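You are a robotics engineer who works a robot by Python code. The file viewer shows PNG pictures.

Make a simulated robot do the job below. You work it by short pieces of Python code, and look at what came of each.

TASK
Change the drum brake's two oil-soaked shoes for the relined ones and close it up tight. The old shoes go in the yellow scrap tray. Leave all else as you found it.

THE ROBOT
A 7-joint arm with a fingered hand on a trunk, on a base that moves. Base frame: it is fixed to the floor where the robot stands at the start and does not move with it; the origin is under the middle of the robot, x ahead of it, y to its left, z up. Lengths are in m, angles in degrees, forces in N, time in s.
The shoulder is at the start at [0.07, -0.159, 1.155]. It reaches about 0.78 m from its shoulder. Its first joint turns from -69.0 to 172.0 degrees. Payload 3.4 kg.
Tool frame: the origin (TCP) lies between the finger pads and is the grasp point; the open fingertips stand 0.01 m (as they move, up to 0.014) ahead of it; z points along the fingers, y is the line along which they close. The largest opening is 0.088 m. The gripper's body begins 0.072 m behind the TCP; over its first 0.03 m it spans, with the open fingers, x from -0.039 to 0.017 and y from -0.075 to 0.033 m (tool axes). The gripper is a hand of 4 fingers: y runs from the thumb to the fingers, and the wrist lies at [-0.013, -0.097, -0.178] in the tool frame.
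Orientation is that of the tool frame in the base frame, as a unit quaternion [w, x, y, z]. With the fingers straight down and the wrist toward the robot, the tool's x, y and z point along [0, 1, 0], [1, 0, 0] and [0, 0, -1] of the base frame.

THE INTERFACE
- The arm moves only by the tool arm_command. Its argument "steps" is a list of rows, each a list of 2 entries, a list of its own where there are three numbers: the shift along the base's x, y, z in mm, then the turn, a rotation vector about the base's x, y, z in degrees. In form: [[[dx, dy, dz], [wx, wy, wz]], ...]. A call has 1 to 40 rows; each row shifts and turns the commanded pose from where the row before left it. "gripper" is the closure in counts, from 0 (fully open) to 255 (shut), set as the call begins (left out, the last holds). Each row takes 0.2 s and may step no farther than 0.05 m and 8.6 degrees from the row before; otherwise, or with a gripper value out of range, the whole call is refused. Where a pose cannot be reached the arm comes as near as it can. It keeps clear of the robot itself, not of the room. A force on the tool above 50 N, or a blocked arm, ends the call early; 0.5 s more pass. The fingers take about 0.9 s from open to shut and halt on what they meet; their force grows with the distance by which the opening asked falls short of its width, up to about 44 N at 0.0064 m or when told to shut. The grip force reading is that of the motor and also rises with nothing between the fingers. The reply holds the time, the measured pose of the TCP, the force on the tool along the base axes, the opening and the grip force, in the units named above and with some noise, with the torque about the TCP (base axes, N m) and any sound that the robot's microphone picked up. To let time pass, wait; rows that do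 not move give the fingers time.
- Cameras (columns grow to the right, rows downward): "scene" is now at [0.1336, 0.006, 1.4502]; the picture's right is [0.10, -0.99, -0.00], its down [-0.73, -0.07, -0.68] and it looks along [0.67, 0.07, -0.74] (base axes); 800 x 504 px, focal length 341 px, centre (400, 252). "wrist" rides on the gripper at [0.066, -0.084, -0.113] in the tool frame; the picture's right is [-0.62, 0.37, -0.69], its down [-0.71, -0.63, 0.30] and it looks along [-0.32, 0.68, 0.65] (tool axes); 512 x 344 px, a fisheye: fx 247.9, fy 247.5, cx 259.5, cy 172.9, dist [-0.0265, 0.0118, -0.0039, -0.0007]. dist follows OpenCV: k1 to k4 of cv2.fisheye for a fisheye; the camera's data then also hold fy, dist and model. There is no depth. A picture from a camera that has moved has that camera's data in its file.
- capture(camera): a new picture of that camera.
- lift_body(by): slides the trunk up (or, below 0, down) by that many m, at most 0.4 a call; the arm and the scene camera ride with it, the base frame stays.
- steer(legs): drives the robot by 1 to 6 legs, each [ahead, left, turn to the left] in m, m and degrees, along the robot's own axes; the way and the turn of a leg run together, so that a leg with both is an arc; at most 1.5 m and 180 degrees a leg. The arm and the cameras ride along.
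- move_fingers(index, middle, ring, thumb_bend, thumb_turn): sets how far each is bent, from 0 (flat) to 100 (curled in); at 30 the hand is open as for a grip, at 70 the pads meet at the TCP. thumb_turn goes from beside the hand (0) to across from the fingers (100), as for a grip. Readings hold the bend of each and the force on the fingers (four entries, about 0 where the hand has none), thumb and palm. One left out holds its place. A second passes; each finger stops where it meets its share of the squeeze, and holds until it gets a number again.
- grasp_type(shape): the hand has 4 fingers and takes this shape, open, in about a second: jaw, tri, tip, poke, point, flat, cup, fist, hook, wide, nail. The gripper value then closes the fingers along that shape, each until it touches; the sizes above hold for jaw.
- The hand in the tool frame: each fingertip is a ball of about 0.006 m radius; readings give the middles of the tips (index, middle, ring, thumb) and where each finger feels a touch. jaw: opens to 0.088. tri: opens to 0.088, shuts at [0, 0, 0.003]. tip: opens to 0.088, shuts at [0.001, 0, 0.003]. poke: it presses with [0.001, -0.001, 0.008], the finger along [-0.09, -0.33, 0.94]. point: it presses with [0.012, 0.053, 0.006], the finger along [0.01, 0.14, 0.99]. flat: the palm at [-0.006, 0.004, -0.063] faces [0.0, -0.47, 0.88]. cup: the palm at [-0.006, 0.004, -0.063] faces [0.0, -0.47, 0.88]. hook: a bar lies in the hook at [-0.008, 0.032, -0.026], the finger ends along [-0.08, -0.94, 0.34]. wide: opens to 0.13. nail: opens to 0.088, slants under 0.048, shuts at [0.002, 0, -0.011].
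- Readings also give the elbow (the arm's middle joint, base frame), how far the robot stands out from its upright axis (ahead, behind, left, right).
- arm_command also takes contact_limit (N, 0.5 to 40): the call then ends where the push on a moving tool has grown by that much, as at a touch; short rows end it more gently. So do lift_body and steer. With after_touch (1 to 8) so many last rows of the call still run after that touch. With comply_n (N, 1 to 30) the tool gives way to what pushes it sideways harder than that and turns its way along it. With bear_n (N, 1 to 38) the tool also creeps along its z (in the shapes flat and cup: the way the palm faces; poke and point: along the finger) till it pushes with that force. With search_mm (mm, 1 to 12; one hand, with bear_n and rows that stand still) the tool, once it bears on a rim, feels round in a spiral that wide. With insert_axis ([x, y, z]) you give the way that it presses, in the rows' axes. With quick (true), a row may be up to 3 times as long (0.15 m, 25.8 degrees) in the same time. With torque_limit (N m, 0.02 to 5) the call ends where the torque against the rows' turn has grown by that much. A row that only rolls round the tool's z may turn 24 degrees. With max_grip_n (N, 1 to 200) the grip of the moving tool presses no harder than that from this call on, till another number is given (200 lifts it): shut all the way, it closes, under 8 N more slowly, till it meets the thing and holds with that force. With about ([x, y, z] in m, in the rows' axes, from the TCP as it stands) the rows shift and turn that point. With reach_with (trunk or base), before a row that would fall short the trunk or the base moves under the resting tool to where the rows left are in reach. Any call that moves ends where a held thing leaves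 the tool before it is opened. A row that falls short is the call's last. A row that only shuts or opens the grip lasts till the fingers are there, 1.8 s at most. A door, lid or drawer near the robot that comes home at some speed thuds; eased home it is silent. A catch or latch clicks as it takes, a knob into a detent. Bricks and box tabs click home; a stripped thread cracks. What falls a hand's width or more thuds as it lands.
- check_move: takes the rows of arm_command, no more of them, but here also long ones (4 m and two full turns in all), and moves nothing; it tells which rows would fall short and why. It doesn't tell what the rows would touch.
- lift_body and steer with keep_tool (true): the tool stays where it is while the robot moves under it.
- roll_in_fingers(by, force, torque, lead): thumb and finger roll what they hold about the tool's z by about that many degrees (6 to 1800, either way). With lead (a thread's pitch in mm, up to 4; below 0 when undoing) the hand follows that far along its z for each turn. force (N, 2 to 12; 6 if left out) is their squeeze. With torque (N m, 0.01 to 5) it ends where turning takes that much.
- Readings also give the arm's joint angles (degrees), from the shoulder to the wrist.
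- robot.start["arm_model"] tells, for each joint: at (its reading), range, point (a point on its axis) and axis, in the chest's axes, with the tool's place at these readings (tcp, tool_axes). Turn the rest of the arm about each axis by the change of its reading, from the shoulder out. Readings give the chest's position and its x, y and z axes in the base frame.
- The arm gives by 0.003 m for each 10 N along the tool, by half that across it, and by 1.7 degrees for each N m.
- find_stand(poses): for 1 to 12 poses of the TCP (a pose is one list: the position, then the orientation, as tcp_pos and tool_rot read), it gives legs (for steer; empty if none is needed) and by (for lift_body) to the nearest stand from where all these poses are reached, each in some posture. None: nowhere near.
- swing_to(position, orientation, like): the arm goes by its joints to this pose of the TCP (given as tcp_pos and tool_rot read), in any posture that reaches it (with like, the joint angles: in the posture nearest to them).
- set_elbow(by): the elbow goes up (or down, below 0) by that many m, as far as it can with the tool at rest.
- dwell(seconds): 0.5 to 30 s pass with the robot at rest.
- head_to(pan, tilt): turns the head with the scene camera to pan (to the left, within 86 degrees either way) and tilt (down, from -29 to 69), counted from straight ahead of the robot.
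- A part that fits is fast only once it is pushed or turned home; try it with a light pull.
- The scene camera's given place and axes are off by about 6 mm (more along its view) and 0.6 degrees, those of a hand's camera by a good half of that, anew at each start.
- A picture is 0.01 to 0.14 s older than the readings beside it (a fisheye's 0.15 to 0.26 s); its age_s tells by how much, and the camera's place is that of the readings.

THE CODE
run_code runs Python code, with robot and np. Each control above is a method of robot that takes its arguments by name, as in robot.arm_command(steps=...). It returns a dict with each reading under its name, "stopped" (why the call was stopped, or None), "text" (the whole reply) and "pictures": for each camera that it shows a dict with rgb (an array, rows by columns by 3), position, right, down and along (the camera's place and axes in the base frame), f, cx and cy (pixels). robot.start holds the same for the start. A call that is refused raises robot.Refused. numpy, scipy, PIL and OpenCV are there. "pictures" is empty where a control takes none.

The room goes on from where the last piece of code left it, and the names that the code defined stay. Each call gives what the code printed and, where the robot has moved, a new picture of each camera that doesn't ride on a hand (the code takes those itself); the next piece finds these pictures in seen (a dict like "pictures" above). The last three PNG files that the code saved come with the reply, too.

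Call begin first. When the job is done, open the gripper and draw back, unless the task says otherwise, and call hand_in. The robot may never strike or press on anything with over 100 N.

Request:
begin()

```text
The code runs in /workdir/runs/start0.
time_s: 0.0
tcp_pos: [0.5078, -0.4652, 1.073]
tool_rot: [0.0, 0.707, 0.707, 0.001]
force: [0.1, 0.0, 0.4]
moment: [0.05, -0.02, -0.01]
finger_gap: 0.0877
grasp_force: 0.0
shape: jaw
bend: [30.0, 30.0, 30.0, 30.0, 97.0]
finger forces: [0.0, 0.1, 0.0, 0.0, 0.1, 0.0]
fingertips: [[0.0049, 0.0488, 0.0018], [-0.0089, 0.0506, 0.0025], [-0.023, 0.0502, -0.0001], [-0.0006, -0.0504, 0.0004]]
joint angles: [146.8, 19.7, -42.2, 79.7, -129.5, 45.1, 105.9]
elbow: [0.2279, -0.2692, 1.3583]
trunk travel left (down, up): [-0.778, 0.062]
robot x, y, heading: [0.0045, -0.0011, 0.0]
stands out: [0.571, 0.225, 0.222, 0.528]
chest position: [0.0005, -0.001, 1.1543]
chest axes: [[1.0, 0.0, -0.0005], [0.0, 1.0, 0.0016], [0.0005, -0.0016, 1.0]]
head pan, tilt: [5.7, 47.5]
at 0 s; pictures: scene
```

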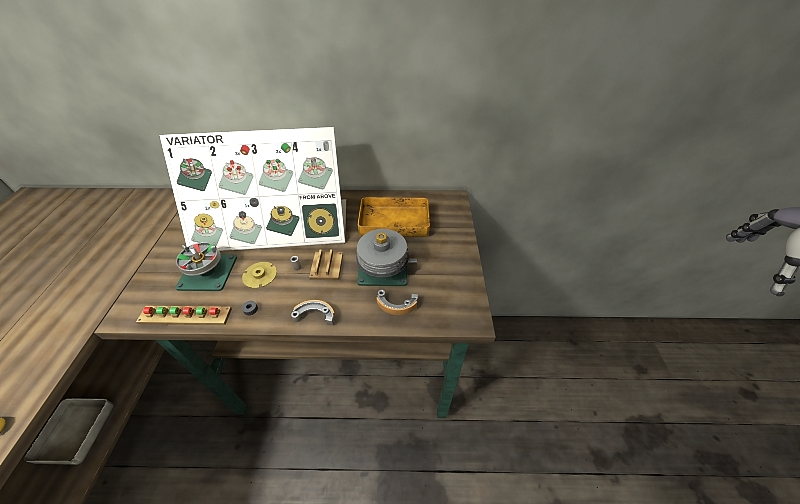

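```python
from PIL import Image
import cv2
print(robot.start.keys())
print(robot.start['arm_model'])
p=robot.start['pictures']['scene']
print({k:v for k,v in p.items() if k!='rgb'})
im=Image.fromarray(p['rgb']).crop((270,180,470,340)).resize((1200,960),Image.BICUBIC); im.save('z.png')
```

```text
dict_keys(['stopped', 'text', 'time_s', 'tcp_pos', 'tool_rot', 'force', 'moment', 'finger_gap', 'grasp_force', 'shape', 'bend', 'finger forces', 'fingertips', 'joint angles', 'elbow', 'trunk travel left (down, up)', 'robot x, y, heading', 'stands out', 'chest position', 'chest axes', 'head pan, tilt', 'pictures', 'arm_model'])
{'at': [146.75, 19.73, -42.16, 79.74, -129.51, 45.13, 105.91], 'range': [[-66.0, 170.0], [-23.0, 147.0], [-147.0, 147.0], [2.0, 144.0], [-164.0, 164.0], [-115.0, 115.0], [-172.0, 172.0]], 'point': [[0.0694, -0.0903, 0.0005], [0.0694, -0.157, 0.0006], [0.1126, -0.1852, 0.0667], [0.2278, -0.2691, 0.204], [0.294, -0.3392, 0.1876], [0.4092, -0.4749, 0.0992], [0.4424, -0.475, 0.0553]], 'axis': [[0.0, -1.0, 0.0016], [0.8366, -0.0009, -0.5478], [0.5156, -0.3364, 0.788], [0.6987, 0.6975, -0.1594], [0.5799, -0.6825, -0.4448], [0.7678, 0.2753, 0.5785], [0.6022, -0.0018, -0.7983]], 'slides': [False, False, False, False, False, False, False], 'tcp': [0.5062, -0.4627, -0.0786], 'tool_axes': [[0.0, 1.0, -0.0022], [1.0, 0.0, 0.0005], [0.0005, -0.0022, -1.0]]}
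{'position': array([0.1336, 0.006 , 1.4502]), 'right': array([ 0.0997, -0.995 , -0.0016]), 'down': array([-0.7335, -0.0724, -0.6758]), 'along': array([ 0.6723,  0.0686, -0.7371]), 'f': 340.8, 'cx': 400.0, 'cy': 252.0, 'age_s': 0.049}
at 0 s; pictures: z.png
```

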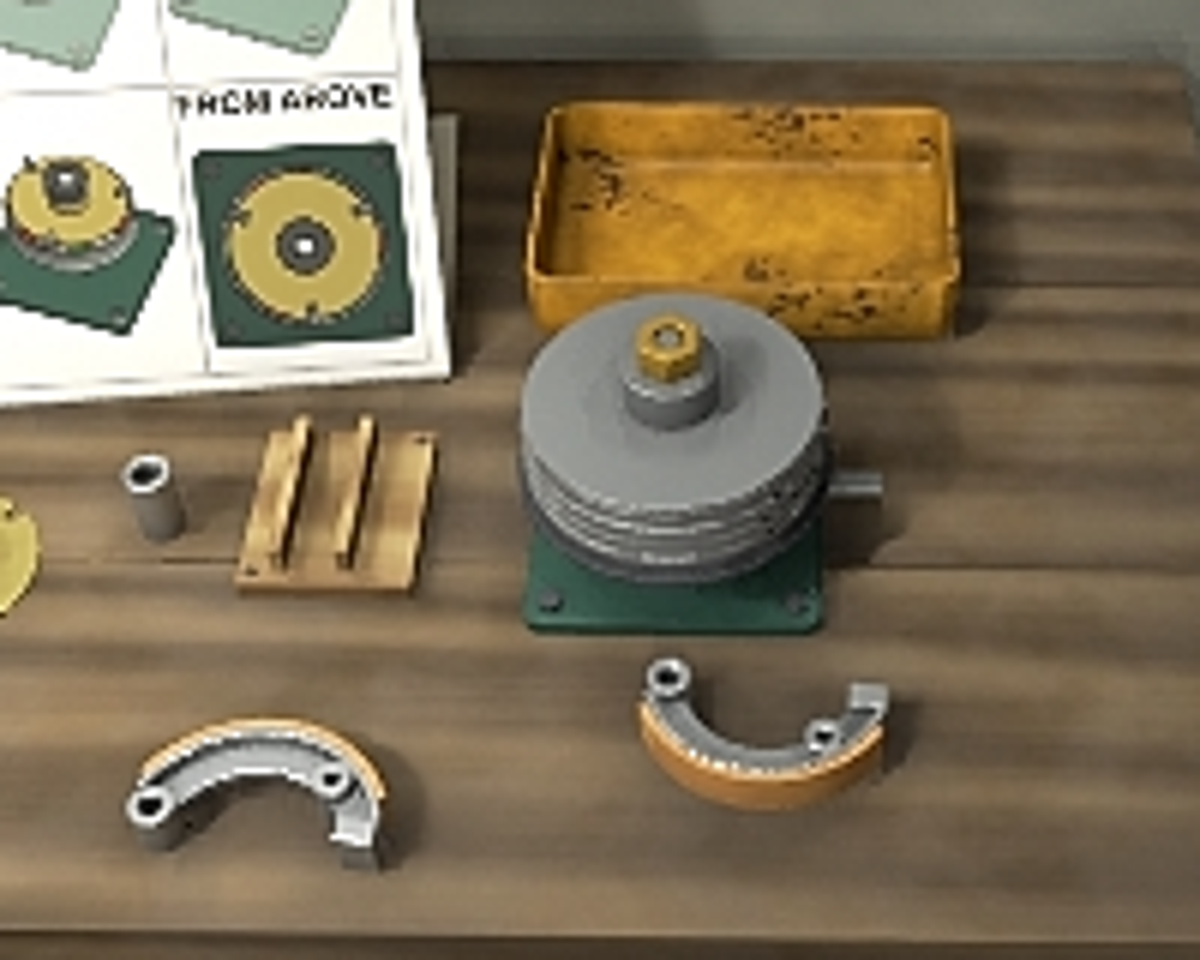

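```python
from scipy.spatial.transform import Rotation as Rot
np.set_printoptions(precision=4,suppress=True,linewidth=150)
def ray(p,u,v):
    if 'dist' in p and p.get('dist') is not None:
        K=np.array([[p['f'],0,p['cx']],[0,p.get('fy',p['f']),p['cy']],[0,0,1]])
        x,y=(u-p['cx'])/p['f'],(v-p['cy'])/p.get('fy',p['f'])
        td=np.hypot(x,y); k=p['dist']; t=td
        for _ in range(20):
            t=td/(1+k[0]*t**2+k[1]*t**4+k[2]*t**6+k[3]*t**8)
        s=np.sin(t)/td if td>1e-9 else 1
        d=p['right']*x*s+p['down']*y*s+p['along']*np.cos(t)
    else:
        d=p['right']*(u-p['cx'])/p['f']+p['down']*(v-p['cy'])/p['f']+p['along']
    return np.array(p['position']),d/np.linalg.norm(d)
def onz(p,u,v,z):
    o,d=ray(p,u,v); return o+d*(z-o[2])/d[2]
def proj(p,X):
    X=np.atleast_2d(X)-p['position']
    a=X@p['right'];b=X@p['down'];c=X@p['along']
    if 'dist' in p and p.get('dist') is not None:
        r=np.hypot(a,b)+1e-12;t=np.arctan2(r,c);k=p['dist']
        td=t*(1+k[0]*t**2+k[1]*t**4+k[2]*t**6+k[3]*t**8)
        return np.stack([p['cx']+p['f']*td*a/r,p['cy']+p.get('fy',p['f'])*td*b/r],-1)
    return np.stack([p['cx']+p['f']*a/c,p['cy']+p['f']*b/c],-1)
def tri(obs):
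    A=np.zeros((3,3));b=np.zeros(3);rs=[]
    for p,u,v in obs:
        o,d=ray(p,u,v);M=np.eye(3)-np.outer(d,d);A+=M;b+=M@o;rs.append((o,M))
    X=np.linalg.solve(A,b)
    return X,[round(float(np.linalg.norm(M@(X-o)))*1000,1) for o,M in rs]
def zoom(p,box,name='z.png',s=None,grid=True):
    x0,y0,x1,y1=box
    s=s or max(1,int(min(1300/(x1-x0),1000/(y1-y0))))
    im=np.array(Image.fromarray(p['rgb']).crop(box).resize(((x1-x0)*s,(y1-y0)*s),Image.BICUBIC))
    if grid:
        st=10 if s>=5 else 20 if s>=3 else 50
        for x in range((x0//st+1)*st,x1,st):
            X=int((x-x0+.5)*s);cv2.line(im,(X,0),(X,8),(255,255,0),1);cv2.putText(im,str(x),(X-12,20),0,.4,(255,255,0),1)
        for y in range((y0//st+1)*st,y1,st):
            Y=int((y-y0+.5)*s);cv2.line(im,(0,Y),(8,Y),(255,255,0),1);cv2.putText(im,str(y),(10,Y+4),0,.4,(255,255,0),1)
    Image.fromarray(im).save(name)
P0=p
print(onz(p,443,417,0),onz(p,243,415,0))
for z in (0.7,0.75,0.8,0.85,0.9): print(z,onz(p,495,338,z),onz(p,98,333,z),onz(p,468,190,z),onz(p,382,280,z))
r=robot.capture(camera='wrist'); w=r['pictures']['wrist']; print({k:v for k,v in w.items() if k!='rgb'}); Image.fromarray(w['rgb']).save('w.png')
```

```text
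[ 0.5828 -0.1193  0.    ] [0.5107 0.6799 0.    ]
0.7 [ 0.5591 -0.1816  0.7   ] [0.4764 0.787  0.7   ] [ 1.1416 -0.1366  0.7   ] [0.708  0.1151 0.7   ]
0.75 [ 0.5307 -0.1691  0.75  ] [0.4536 0.735  0.75  ] [ 1.0744 -0.1271  0.75  ] [0.6697 0.1078 0.75  ]
0.8 [ 0.5023 -0.1566  0.8   ] [0.4307 0.6829 0.8   ] [ 1.0072 -0.1176  0.8   ] [0.6314 0.1005 0.8   ]
0.85 [ 0.474  -0.1441  0.85  ] [0.4079 0.6308 0.85  ] [ 0.9401 -0.108   0.85  ] [0.5931 0.0932 0.85  ]
0.9 [ 0.4456 -0.1316  0.9   ] [0.385  0.5788 0.9   ] [ 0.8729 -0.0985  0.9   ] [0.5548 0.086  0.9   ]
{'position': array([ 0.4254, -0.3997,  1.1865]), 'right': array([ 0.3688, -0.6202,  0.6924]), 'down': array([-0.63  , -0.7145, -0.3045]), 'along': array([ 0.6834, -0.3239, -0.6542]), 'f': 247.9, 'cx': 259.5, 'cy': 172.9, 'fy': 247.5, 'dist': array([-0.0265,  0.0118, -0.0039, -0.0007]), 'model': 'fisheye', 'age_s': 0.186}
at 0 s; pictures: w.png
```

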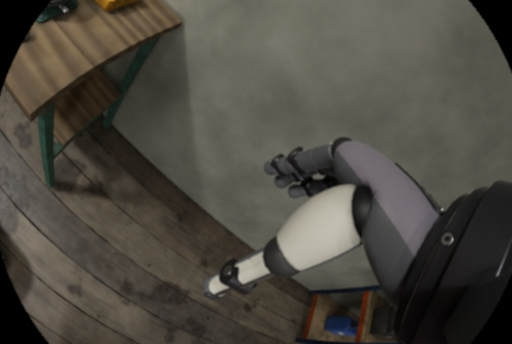

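```python
def st(r,full=False):
    keys=['time_s','tcp_pos','tool_rot','force','moment','finger_gap','grasp_force','finger forces']
    print('stopped:',r['stopped'],'|',' '.join(f"{k}={r.get(k)}" for k in keys))
    if full: print(r['text'])
def cap(c='scene'):
    global last
    r=robot.capture(camera=c); last=r; return r['pictures'][c]
r=robot.lift_body(by=-0.25); st(r,True)
r=robot.head_to(pan=8,tilt=38)
P1=cap()
zoom(P1,(270,160,530,360))
```

```text
stopped: None | time_s=3.7 tcp_pos=[0.5062, -0.4655, 0.8251] tool_rot=[-0.001, 0.707, 0.707, 0.0] force=[-0.4, -0.4, -1.2] moment=[0.0, -0.01, -0.02] finger_gap=0.0877 grasp_force=0.0 finger forces=[0.1, 0.1, 0.0, 0.1, 0.1, 0.1]
time_s: 3.7
tcp_pos: [0.5062, -0.4655, 0.8251]
tool_rot: [-0.001, 0.707, 0.707, 0.0]
force: [-0.4, -0.4, -1.2]
moment: [0.0, -0.01, -0.02]
finger_gap: 0.0877
grasp_force: 0.0
shape: jaw
bend: [30.0, 30.0, 30.0, 30.0, 97.0]
finger forces: [0.1, 0.1, 0.0, 0.1, 0.1, 0.1]
fingertips: [[0.0049, 0.0488, 0.0018], [-0.0089, 0.0506, 0.0025], [-0.023, 0.0502, -0.0001], [-0.0006, -0.0504, 0.0004]]
joint angles: [146.7, 20.0, -42.0, 79.8, -129.6, 44.9, 105.8]
elbow: [0.2281, -0.2711, 1.1081]
trunk travel left (down, up): [-0.528, 0.312]
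robot x, y, heading: [0.0045, -0.0011, 0.0]
stands out: [0.571, 0.225, 0.222, 0.528]
chest position: [0.0001, -0.0017, 0.9069]
chest axes: [[1.0, 0.0, -0.0005], [0.0, 1.0, 0.0016], [0.0005, -0.0016, 1.0]]
head pan, tilt: [5.7, 47.5]
at 5 s; pictures: scene, z.png
```

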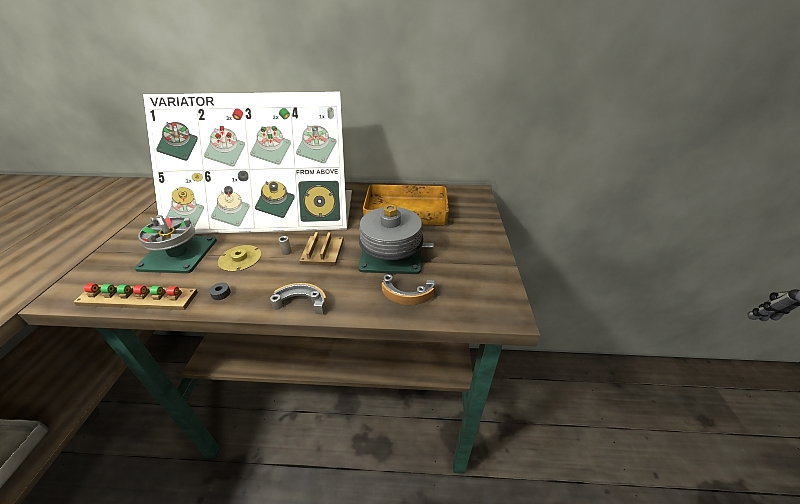

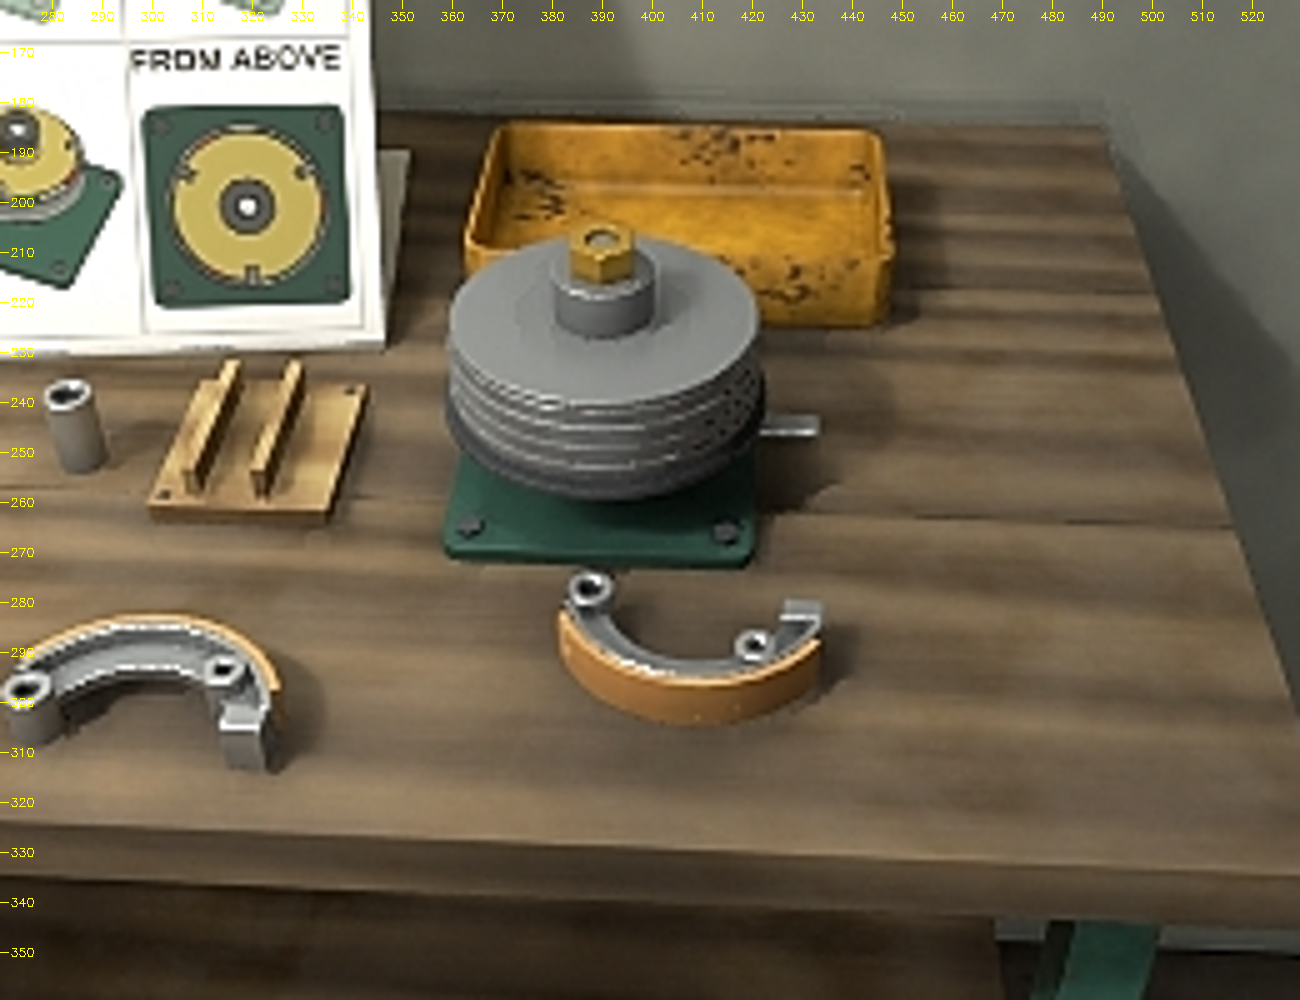

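```python
def z0(x,y): return (270+x/6-.5,180+y/6-.5)
def z1(x,y): return (270+x/5-.5,160+y/5-.5)
pts={'nut':((668,337),(602,238)),'eyeR':((667,677),(590,587)),'holeR':((823,735),(753,643)),'eyeL':((148,803),(27,690)),'holeL':((332,777),(223,668)),
'boltL':((550,600),(470,524)),'boltR':((797,601),(727,532)),'woodscrew':((250,572),(164,494)),'woodscrew2':((421,440),(351,390)),'lever':((880,483),(816,424)),'trayfl':((530,272),(467,243)),'traybr':((948,108),(882,133))}
for k,(a,b) in pts.items(): print(k,*tri([(P0,*z0(*a)),(P1,*z1(*b))]))
print(tri([(P0,495,336),(P1,539,333.5)]))
robot.head_to(pan=60,tilt=35); Image.fromarray(cap()['rgb']).save('a.png')
robot.head_to(pan=-60,tilt=35); Image.fromarray(cap()['rgb']).save('b.png')
r=robot.head_to(pan=8,tilt=45)
```

```text
nut [0.7035 0.1099 0.878 ] [0.1, 0.1]
eyeR [0.6047 0.1003 0.7865] [0.3, 0.3]
holeR [0.5832 0.0367 0.7866] [0.2, 0.2]
eyeL [0.5323 0.2912 0.7784] [0.1, 0.1]
holeL [0.5465 0.2222 0.785 ] [0.2, 0.2]
boltL [0.646  0.156  0.7763] [0.0, 0.0]
boltR [0.6564 0.0537 0.7752] [0.0, 0.0]
woodscrew [0.6498 0.2853 0.7743] [0.0, 0.0]
woodscrew2 [0.7313 0.2297 0.7742] [0.2, 0.2]
lever [0.71   0.023  0.7924] [0.3, 0.3]
trayfl [0.8125 0.1929 0.8047] [0.3, 0.3]
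traybr [0.9557 0.0052 0.8017] [0.7, 0.7]
(array([ 0.5293, -0.1666,  0.7613]), [0.1, 0.1])
at 11 s; pictures: scene, a.png, b.png
```

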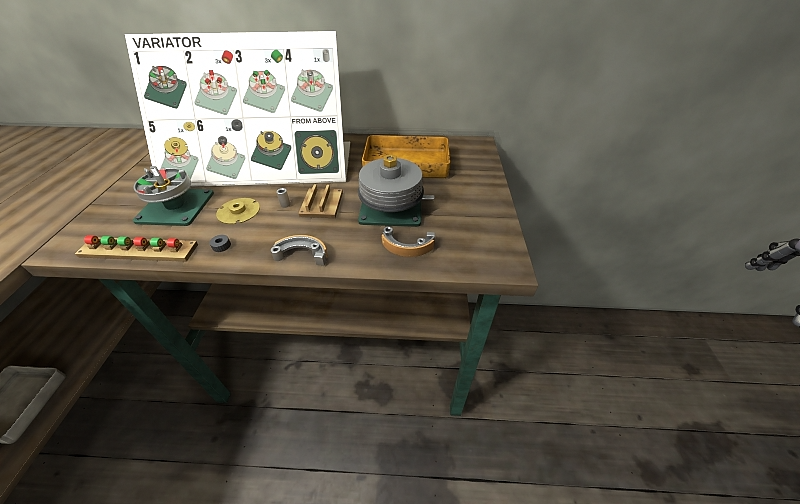

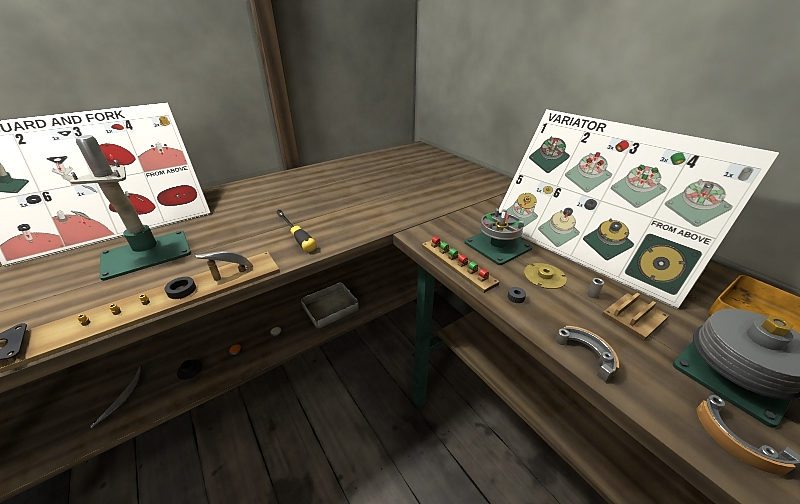

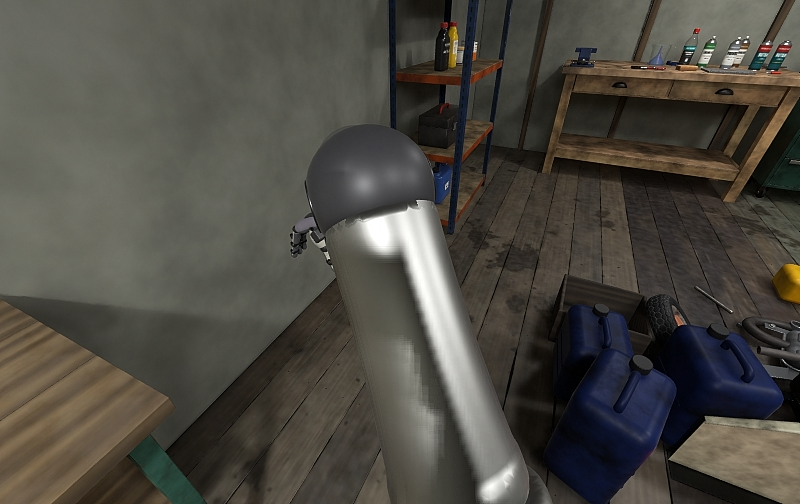

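```python
r=robot.lift_body(by=0.15); st(r)
r=robot.steer(legs=[[0.0,0.16,0],[0.16,0,6]]); st(r,True)
r=robot.head_to(pan=-8,tilt=50)
P2=cap()
zoom(P2,(240,130,560,370))
```

```text
stopped: None | time_s=12.9 tcp_pos=[0.507, -0.4652, 0.9735] tool_rot=[-0.001, 0.707, 0.707, 0.0] force=[0.0, 0.2, 0.3] moment=[-0.01, 0.01, -0.01] finger_gap=0.0877 grasp_force=0.0 finger forces=[0.1, 0.0, 0.0, 0.0, 0.0, 0.0]
stopped: None | time_s=16.0 tcp_pos=[0.7107, -0.2426, 0.9735] tool_rot=[-0.001, 0.669, 0.743, 0.0] force=[-0.2, -0.1, 0.4] moment=[-0.02, 0.0, 0.0] finger_gap=0.0877 grasp_force=0.1 finger forces=[0.0, 0.0, 0.1, 0.0, 0.1, 0.0]
time_s: 16.0
tcp_pos: [0.7107, -0.2426, 0.9735]
tool_rot: [-0.001, 0.669, 0.743, 0.0]
force: [-0.2, -0.1, 0.4]
moment: [-0.02, 0.0, 0.0]
finger_gap: 0.0877
grasp_force: 0.1
shape: jaw
bend: [30.0, 30.0, 30.0, 30.0, 97.0]
finger forces: [0.0, 0.0, 0.1, 0.0, 0.1, 0.0]
fingertips: [[0.0049, 0.0488, 0.0018], [-0.0089, 0.0506, 0.0025], [-0.023, 0.0502, -0.0001], [-0.0006, -0.0504, 0.0004]]
joint angles: [146.8, 19.8, -42.1, 79.7, -129.7, 45.1, 106.0]
elbow: [0.413, -0.0785, 1.2555]
trunk travel left (down, up): [-0.678, 0.162]
robot x, y, heading: [0.1603, 0.1714, 5.8]
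stands out: [0.571, 0.259, 0.255, 0.528]
chest position: [0.1588, 0.1684, 1.0545]
chest axes: [[0.9947, 0.1028, -0.0002], [-0.1028, 0.9947, 0.0016], [0.0004, -0.0016, 1.0]]
head pan, tilt: [8.0, 45.0]
at 17 s; pictures: scene, z.png
```

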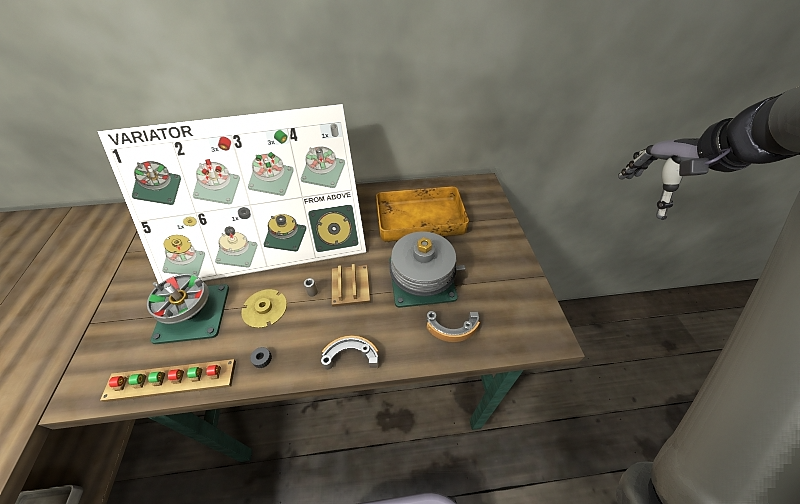

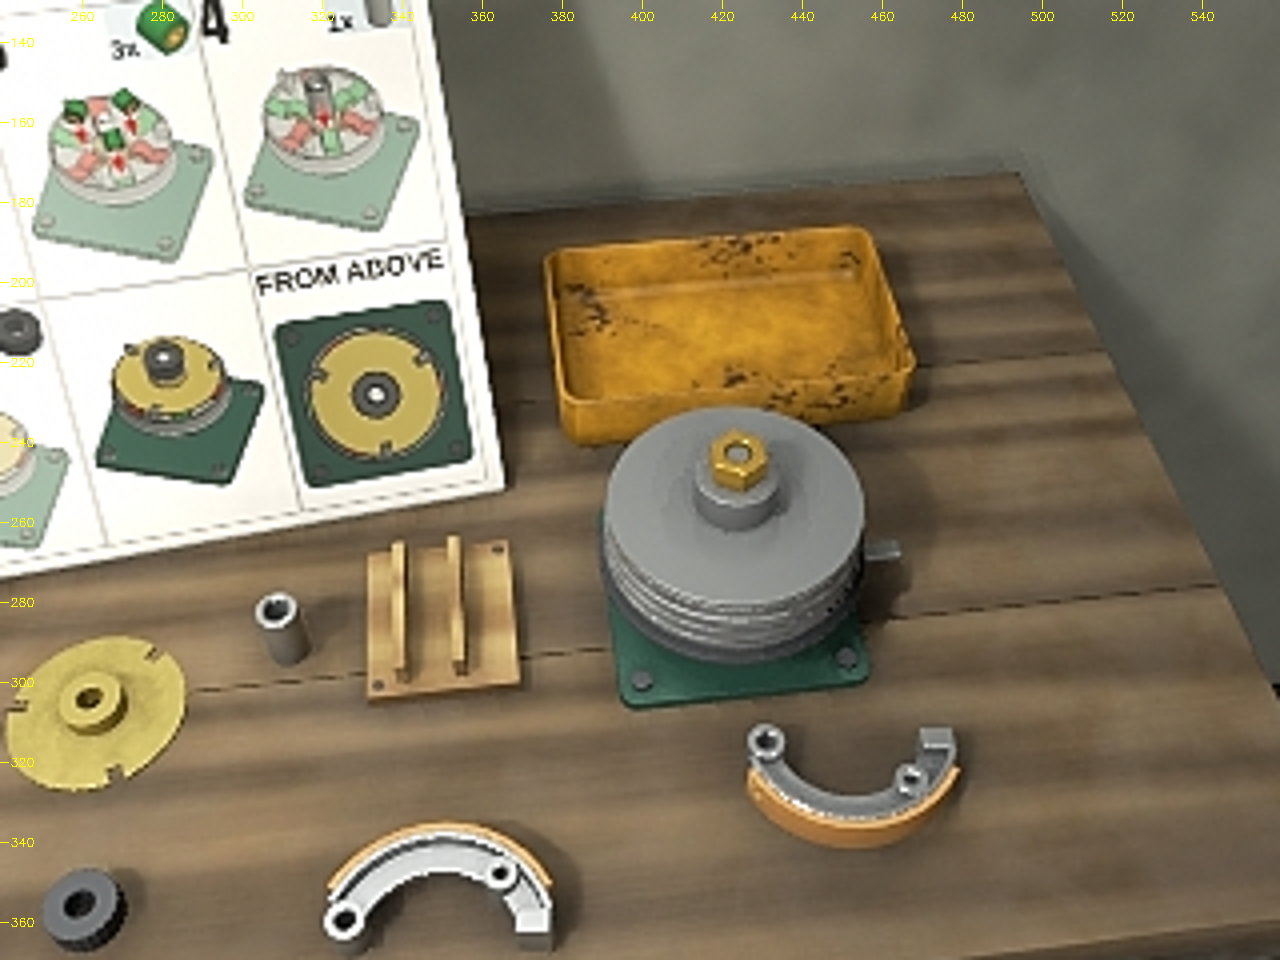

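```python
R0=np.array([[0,1,0],[1,0,0],[0,0,-1.]]).T
def Rz(a): return Rot.from_euler('z',a,degrees=True).as_matrix()
def Rd(yaw): return Rz(yaw)@R0
def q2R(q): return Rot.from_quat([q[1],q[2],q[3],q[0]]).as_matrix()
def R2q(R):
    q=Rot.from_matrix(R).as_quat(); return [float(q[3]),float(q[0]),float(q[1]),float(q[2])]
def now():
    global last
    last=robot.capture(camera='wrist'); return np.array(last['tcp_pos']),q2R(last['tool_rot'])
def yawof(R): return float(np.degrees(np.arctan2(R[1,1],R[0,1])))
def rows_to(p0,Ra,p1,Rb,step=25,astep=6):
    d=(np.array(p1)-p0)*1000; rv=np.degrees(Rot.from_matrix(Rb@Ra.T).as_rotvec())
    n=int(max(1,np.ceil(np.linalg.norm(d)/step),np.ceil(np.linalg.norm(rv)/astep)))
    return [[(d/n).tolist(),(rv/n).tolist()] for _ in range(n)]
def go(p=None,R=None,step=25,astep=6,quiet=False,**kw):
    global last
    p0,Ra=now()
    if p is None: p=p0
    if R is None: R=Ra
    if np.isscalar(R): R=Rd(R)
    rows=rows_to(p0,Ra,p,R,step,astep)
    while rows:
        r=robot.arm_command(steps=rows[:40],**kw); rows=rows[40:]; last=r
        if r['stopped']: break
    if not quiet: st(r)
    return r
def rel(d,n=1,w=(0,0,0),quiet=False,hold=0,**kw):
    global last
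    rows=[[[x/n for x in d],[x/n for x in w]] for _ in range(n)]+[[[0,0,0],[0,0,0]]]*hold
    r=robot.arm_command(steps=rows,**kw); last=r
    if not quiet: st(r)
    return r
def chk(p,R):
    p0,Ra=now()
    if np.isscalar(R): R=Rd(R)
    r=robot.check_move(steps=rows_to(p0,Ra,p,R,40,8)[:40]); print(r['text'])
def wsave(name='w.png',s=2):
    w=cap('wrist'); w=dict(w); w['tcp']=np.array(last['tcp_pos']); w['R']=q2R(last['tool_rot'])
    zoom(w,(0,0,512,344),name,s=s); return w
chk([0.70,0.11,0.97],30)
r=go([0.70,0.11,0.97],30); print(r['joint angles'],r['elbow'])
W1=wsave()
```

```text
Traceback (most recent call last):
  File "code6", line 41, in <module>
    chk([0.70,0.11,0.97],30)
    ~~~^^^^^^^^^^^^^^^^^^^^^
  File "code6", line 35, in chk
    p0,Ra=now()
          ~~~^^
  File "code6", line 10, in now
    last=robot.capture(camera='wrist'); return np.array(last['tcp_pos']),q2R(last['tool_rot'])
                                                        ~~~~^^^^^^^^^^^
KeyError: 'tcp_pos'
at 17 s; pictures: none, as the robot has not moved
```

```python
print(last.keys(), last['text'])
r=robot.dwell(seconds=0.5); print(r.keys()); print(r['time_s'])
r=robot.arm_command(steps=[[[0,0,0],[0,0,0]]]); print(r['time_s'],r['pictures'].keys())
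```

```text
dict_keys(['stopped', 'text', 'taken', 'pictures']) taken
dict_keys(['stopped', 'text', 'time_s', 'tcp_pos', 'tool_rot', 'force', 'mean force', 'moment', 'finger_gap', 'grasp_force', 'shape', 'bend', 'finger forces', 'fingertips', 'joint angles', 'elbow', 'trunk travel left (down, up)', 'robot x, y, heading', 'stands out', 'chest position', 'chest axes', 'head pan, tilt', 'pictures'])
17.7
18.8 dict_keys([])
at 19 s; pictures: scene
```

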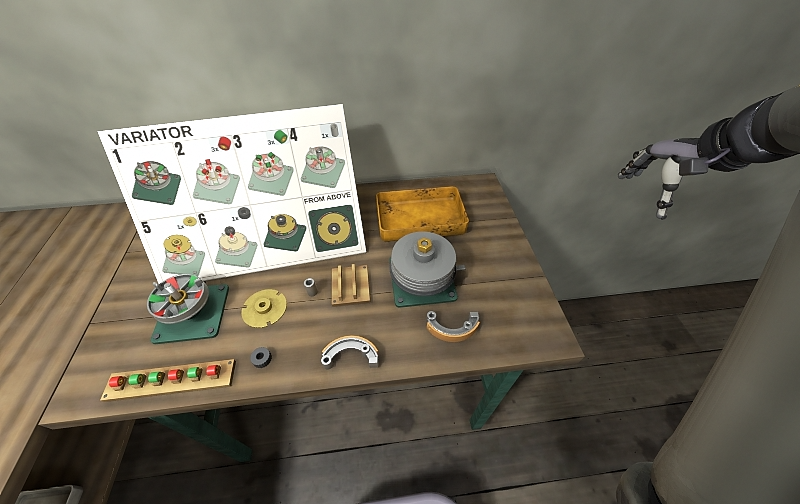

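```python
def cap(c='scene'):
    return robot.capture(camera=c)['pictures'][c]
def now():
    global last
    last=robot.dwell(seconds=0.5); return np.array(last['tcp_pos']),q2R(last['tool_rot'])
def wsave(name='w.png',s=2,box=(0,0,512,344)):
    t,R=now(); w=dict(cap('wrist')); w['tcp']=t; w['R']=R
    if name: zoom(w,box,name,s=s)
    return w
def chk(p,R):
    p0,Ra=now()
    if np.isscalar(R): R=Rd(R)
    r=robot.check_move(steps=rows_to(p0,Ra,p,R,40,8)[:40]); print(r['text'])
chk([0.70,0.11,0.97],30)
r=go([0.70,0.11,0.97],30); print(r['joint angles'],r['elbow'])
W1=wsave()
```

```text
every row is in reach
fingertips at the last pose, as now bent (base frame): [[0.739, 0.139, 0.969], [0.747, 0.127, 0.968], [0.754, 0.115, 0.971], [0.656, 0.085, 0.97]]
stopped: None | time_s=23.4 tcp_pos=[0.6987, 0.1112, 0.9714] tool_rot=[0.0, 0.503, 0.864, -0.001] force=[-0.1, 0.1, 0.0] moment=[-0.01, -0.01, 0.02] finger_gap=0.0877 grasp_force=0.0 finger forces=[0.1, 0.0, 0.0, 0.0, 0.0, 0.0]
[157.7, -11.1, -8.7, 106.1, -118.3, 31.4, 107.7] [0.3676, 0.0827, 1.2994]
at 24 s; pictures: scene, w.png
```

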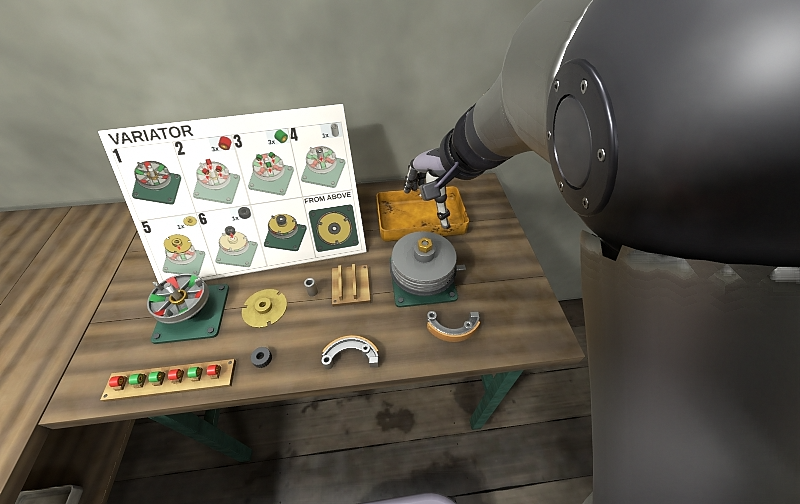

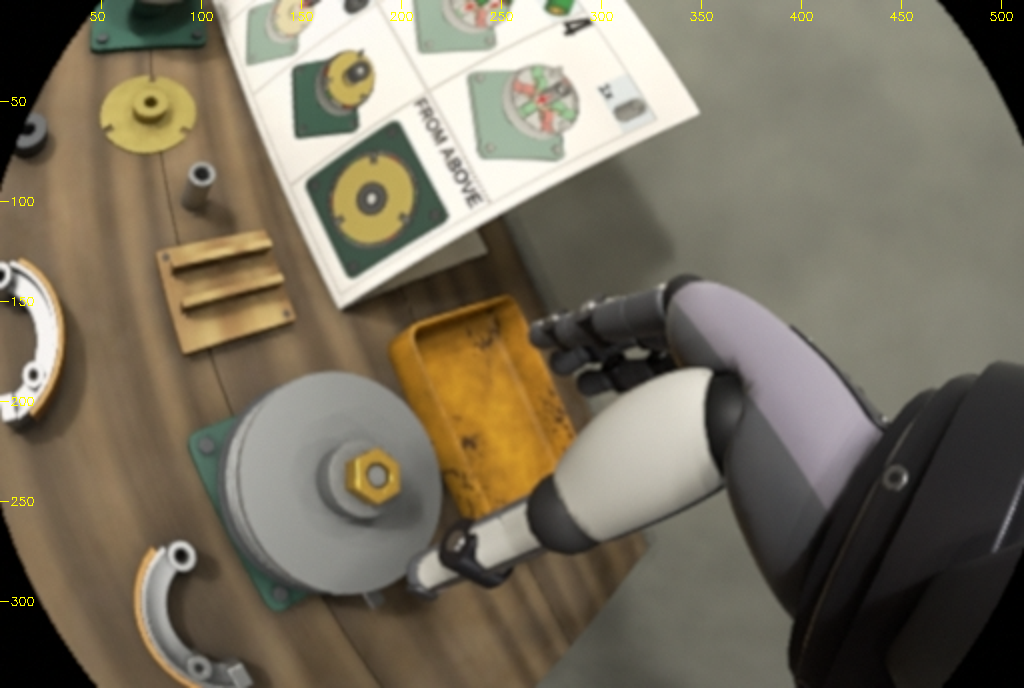

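```python
def ortho(p,c,z,half=0.08,res=0.0002,name='o.png',grid=0.01,marks=None,ret=False):
    n=int(2*half/res)
    # picture up = +x, left = +y
    ii,jj=np.mgrid[0:n,0:n]
    X=np.stack([c[0]+half-(ii+.5)*res,c[1]+half-(jj+.5)*res,np.full(ii.shape,z)],-1).reshape(-1,3)
    uv=proj(p,X).reshape(n,n,2).astype(np.float32)
    im=cv2.remap(p['rgb'],uv[...,0],uv[...,1],cv2.INTER_CUBIC)
    if grid:
        for k in range(int(np.ceil((c[0]-half)/grid)),int((c[0]+half)/grid)+1):
            Y=int((c[0]+half-k*grid)/res); cv2.line(im,(0,Y),(10,Y),(255,255,0),1); cv2.putText(im,str(int(round(k*grid*1000))),(12,Y+4),0,.4,(255,255,0),1)
            for m in range(int(np.ceil((c[1]-half)/grid)),int(np.floor((c[1]+half)/grid))+1):
                Xp=int((c[1]+half-m*grid)/res); cv2.circle(im,(Xp,Y),1,(0,255,255),-1)
        for m in range(int(np.ceil((c[1]-half)/grid)),int(np.floor((c[1]+half)/grid))+1):
            Xp=int((c[1]+half-m*grid)/res); cv2.line(im,(Xp,0),(Xp,10),(255,255,0),1); cv2.putText(im,str(int(round(m*grid*1000))),(Xp-12,24),0,.4,(255,255,0),1)
    for m in (marks or []):
        P=(int((c[1]+half-m[1])/res),int((c[0]+half-m[0])/res))
        if len(m)>2 and m[2]<0.2: cv2.circle(im,P,int(m[2]/res),(255,0,0),1)
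        else: cv2.drawMarker(im,P,(255,0,0),cv2.MARKER_CROSS,12,1)
    if name: Image.fromarray(im).save(name)
    if ret: return im
WS=[W1]
for pos,yaw in [([0.70,0.11,0.92],30),([0.70,0.11,0.93],70),([0.64,0.10,0.93],70),([0.64,0.13,0.93],30),([0.66,0.15,0.94],-10),([0.70,0.11,0.93],-20),([0.70,0.05,0.93],10)]:
    r=go(pos,yaw,quiet=True); print(r['stopped'],r['tcp_pos'],round(yawof(q2R(r['tool_rot'])),1),r['joint angles'])
    WS.append(wsave(None))
Image.fromarray(np.vstack([np.hstack([w['rgb'] for w in WS[i:i+3]]) for i in (0,3)]+[np.hstack([WS[6]['rgb'],WS[7]['rgb'],WS[7]['rgb']*0])])).save('m.png')
```

```text
None [0.7001, 0.1103, 0.9202] 30.3 [152.0, -3.3, -3.3, 108.4, -113.7, 20.5, 96.7]
None [0.7004, 0.1102, 0.929] 70.1 [144.3, 4.0, -4.6, 92.4, -132.4, 48.7, 78.1]
None [0.6403, 0.099, 0.9291] 70.0 [154.8, 7.2, -4.8, 109.3, -131.6, 43.1, 72.2]
None [0.6399, 0.1293, 0.9298] 30.3 [162.7, -4.7, 1.7, 122.1, -107.6, 16.4, 93.2]
None [0.653, 0.1442, 0.9373] 4.1 [164.9, -19.6, 4.4, 120.3, -127.1, 9.1, 147.2]
None [0.6527, 0.1436, 0.937] 4.1 [164.8, -19.5, 4.3, 120.2, -127.2, 9.2, 147.1]
None [0.7007, 0.0501, 0.9287] 9.5 [155.9, 0.3, -5.8, 112.3, -133.7, 10.0, 128.2]
at 43 s; pictures: scene, m.png
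```

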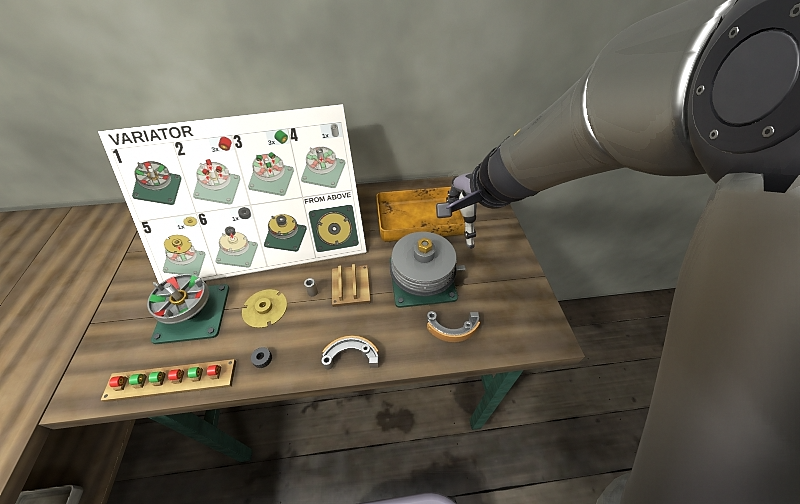

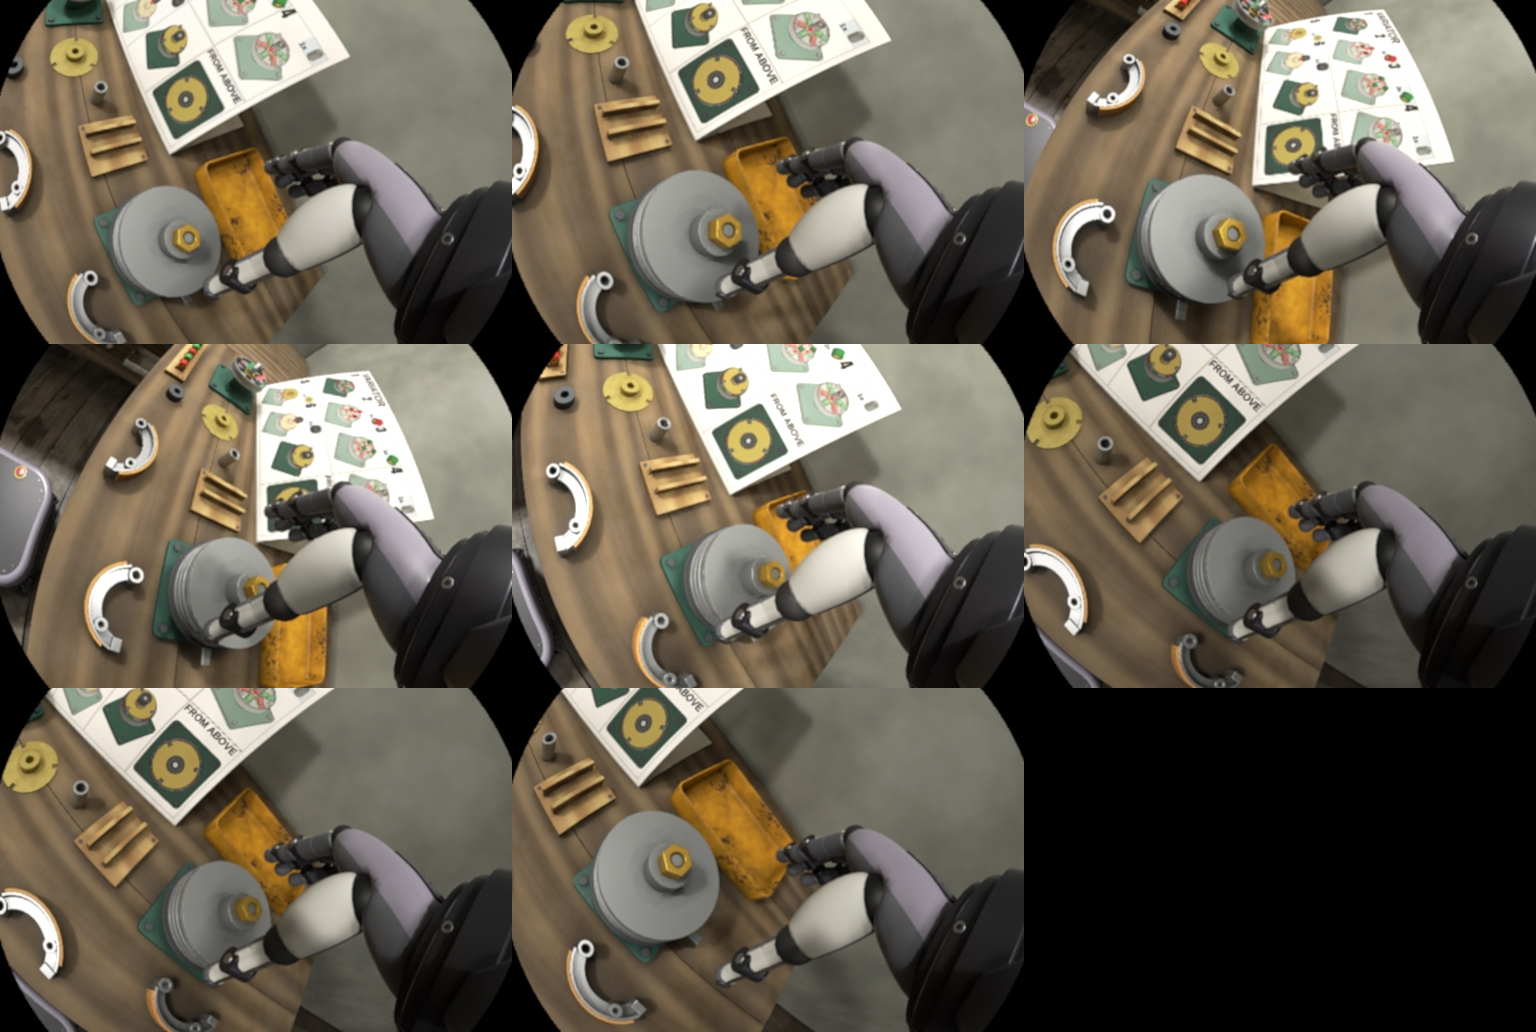

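```python
def go(p=None,R=None,step=25,astep=6,quiet=False,**kw):
    global last
    p0,Ra=now()
    if p is None: p=p0
    if R is None: R=Ra
    if np.isscalar(R): R=Rd(R)
    rows=rows_to(p0,Ra,p,R,step,astep)
    while rows:
        r=robot.arm_command(steps=rows[:40],**kw); rows=rows[40:]; last=r
        if r['stopped']: break
    e=np.linalg.norm(np.array(r['tcp_pos'])-p)*1000; ea=np.degrees(Rot.from_matrix(R@q2R(r['tool_rot']).T).magnitude())
    if e>3 or ea>1.5: print('!! off by',round(e,1),'mm',round(ea,1),'deg', extra(r))
    if not quiet: st(r)
    return r
KEYS=set(last.keys())|{'mean force'}
def extra(r):
    return ' / '.join(l for l in r['text'].split('\n') if l.split(':')[0] not in KEYS)
def st(r,full=False):
    if full: print(r['text']); return
    R=q2R(r['tool_rot'])
    print(f"t={r['time_s']} p={r['tcp_pos']} yaw={yawof(R):.1f} z={np.round(R[:,2],3)} F={r.get('mean force',r['force'])} M={r['moment']} gap={r['finger_gap']} gf={r['grasp_force']} ff={r['finger forces']}",('STOP '+str(r['stopped'])) if r['stopped'] else '',extra(r))
def Rt(yaw,ax=0,ay=0): return Rd(yaw)@Rot.from_rotvec(np.radians([ax,ay,0])).as_matrix()
r=robot.lift_body(by=0.05,keep_tool=True); st(r)
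for pos,R in [([0.68,0.08,0.95],Rt(40,20,0)),([0.66,0.10,0.95],Rt(50,0,20)),([0.66,0.10,0.95],Rt(50,-15,-15)),([0.66,0.10,0.94],Rt(95)),([0.66,0.08,0.94],Rt(120)),([0.60,0.18,0.90],Rt(90)),([0.60,0.20,0.88],Rt(50))]:
    r=go(pos,R,quiet=True); print(r['stopped'],r['tcp_pos'],round(yawof(q2R(r['tool_rot'])),1),r['joint angles'])
    WS.append(wsave(None))
Image.fromarray(np.vstack([np.hstack([w['rgb'] for w in WS[i:i+3]]) for i in (8,11)]+[np.hstack([WS[14]['rgb'],WS[7]['rgb']*0,WS[7]['rgb']*0])])).save('m.png')
```

```text
t=44.3 p=[0.7004, 0.0501, 0.9287] yaw=9.6 z=[-0.     0.003 -1.   ] F=[-1.6, -0.2, -0.4] M=[0.01, -0.01, -0.02] gap=0.0877 gf=0.1 ff=[0.0, 0.1, 0.1, 0.0, 0.0, 0.0]  
None [0.6797, 0.0803, 0.9506] 40.1 [144.7, -9.1, -9.6, 96.5, -143.7, 40.6, 118.4]
None [0.6601, 0.0982, 0.9505] 50.1 [144.3, 14.5, -2.9, 100.5, -133.6, 44.5, 96.3]
None [0.6604, 0.1009, 0.9502] 52.3 [147.4, 51.6, 21.3, 127.8, -141.7, -17.0, 61.6]
None [0.6587, 0.1004, 0.941] 94.9 [140.0, 8.6, -2.4, 93.0, -141.2, 57.9, 59.2]
None [0.6597, 0.0793, 0.939] 120.0 [132.5, 2.5, -8.9, 80.2, -143.8, 78.2, 41.3]
None [0.6008, 0.1798, 0.9017] 90.1 [143.1, -6.1, 1.3, 110.3, -116.0, 45.8, 48.7]
None [0.5989, 0.2012, 0.8777] 50.1 [145.7, -7.4, 10.2, 123.0, -62.0, 21.2, 34.5]
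at 65 s; pictures: scene, m.png
```

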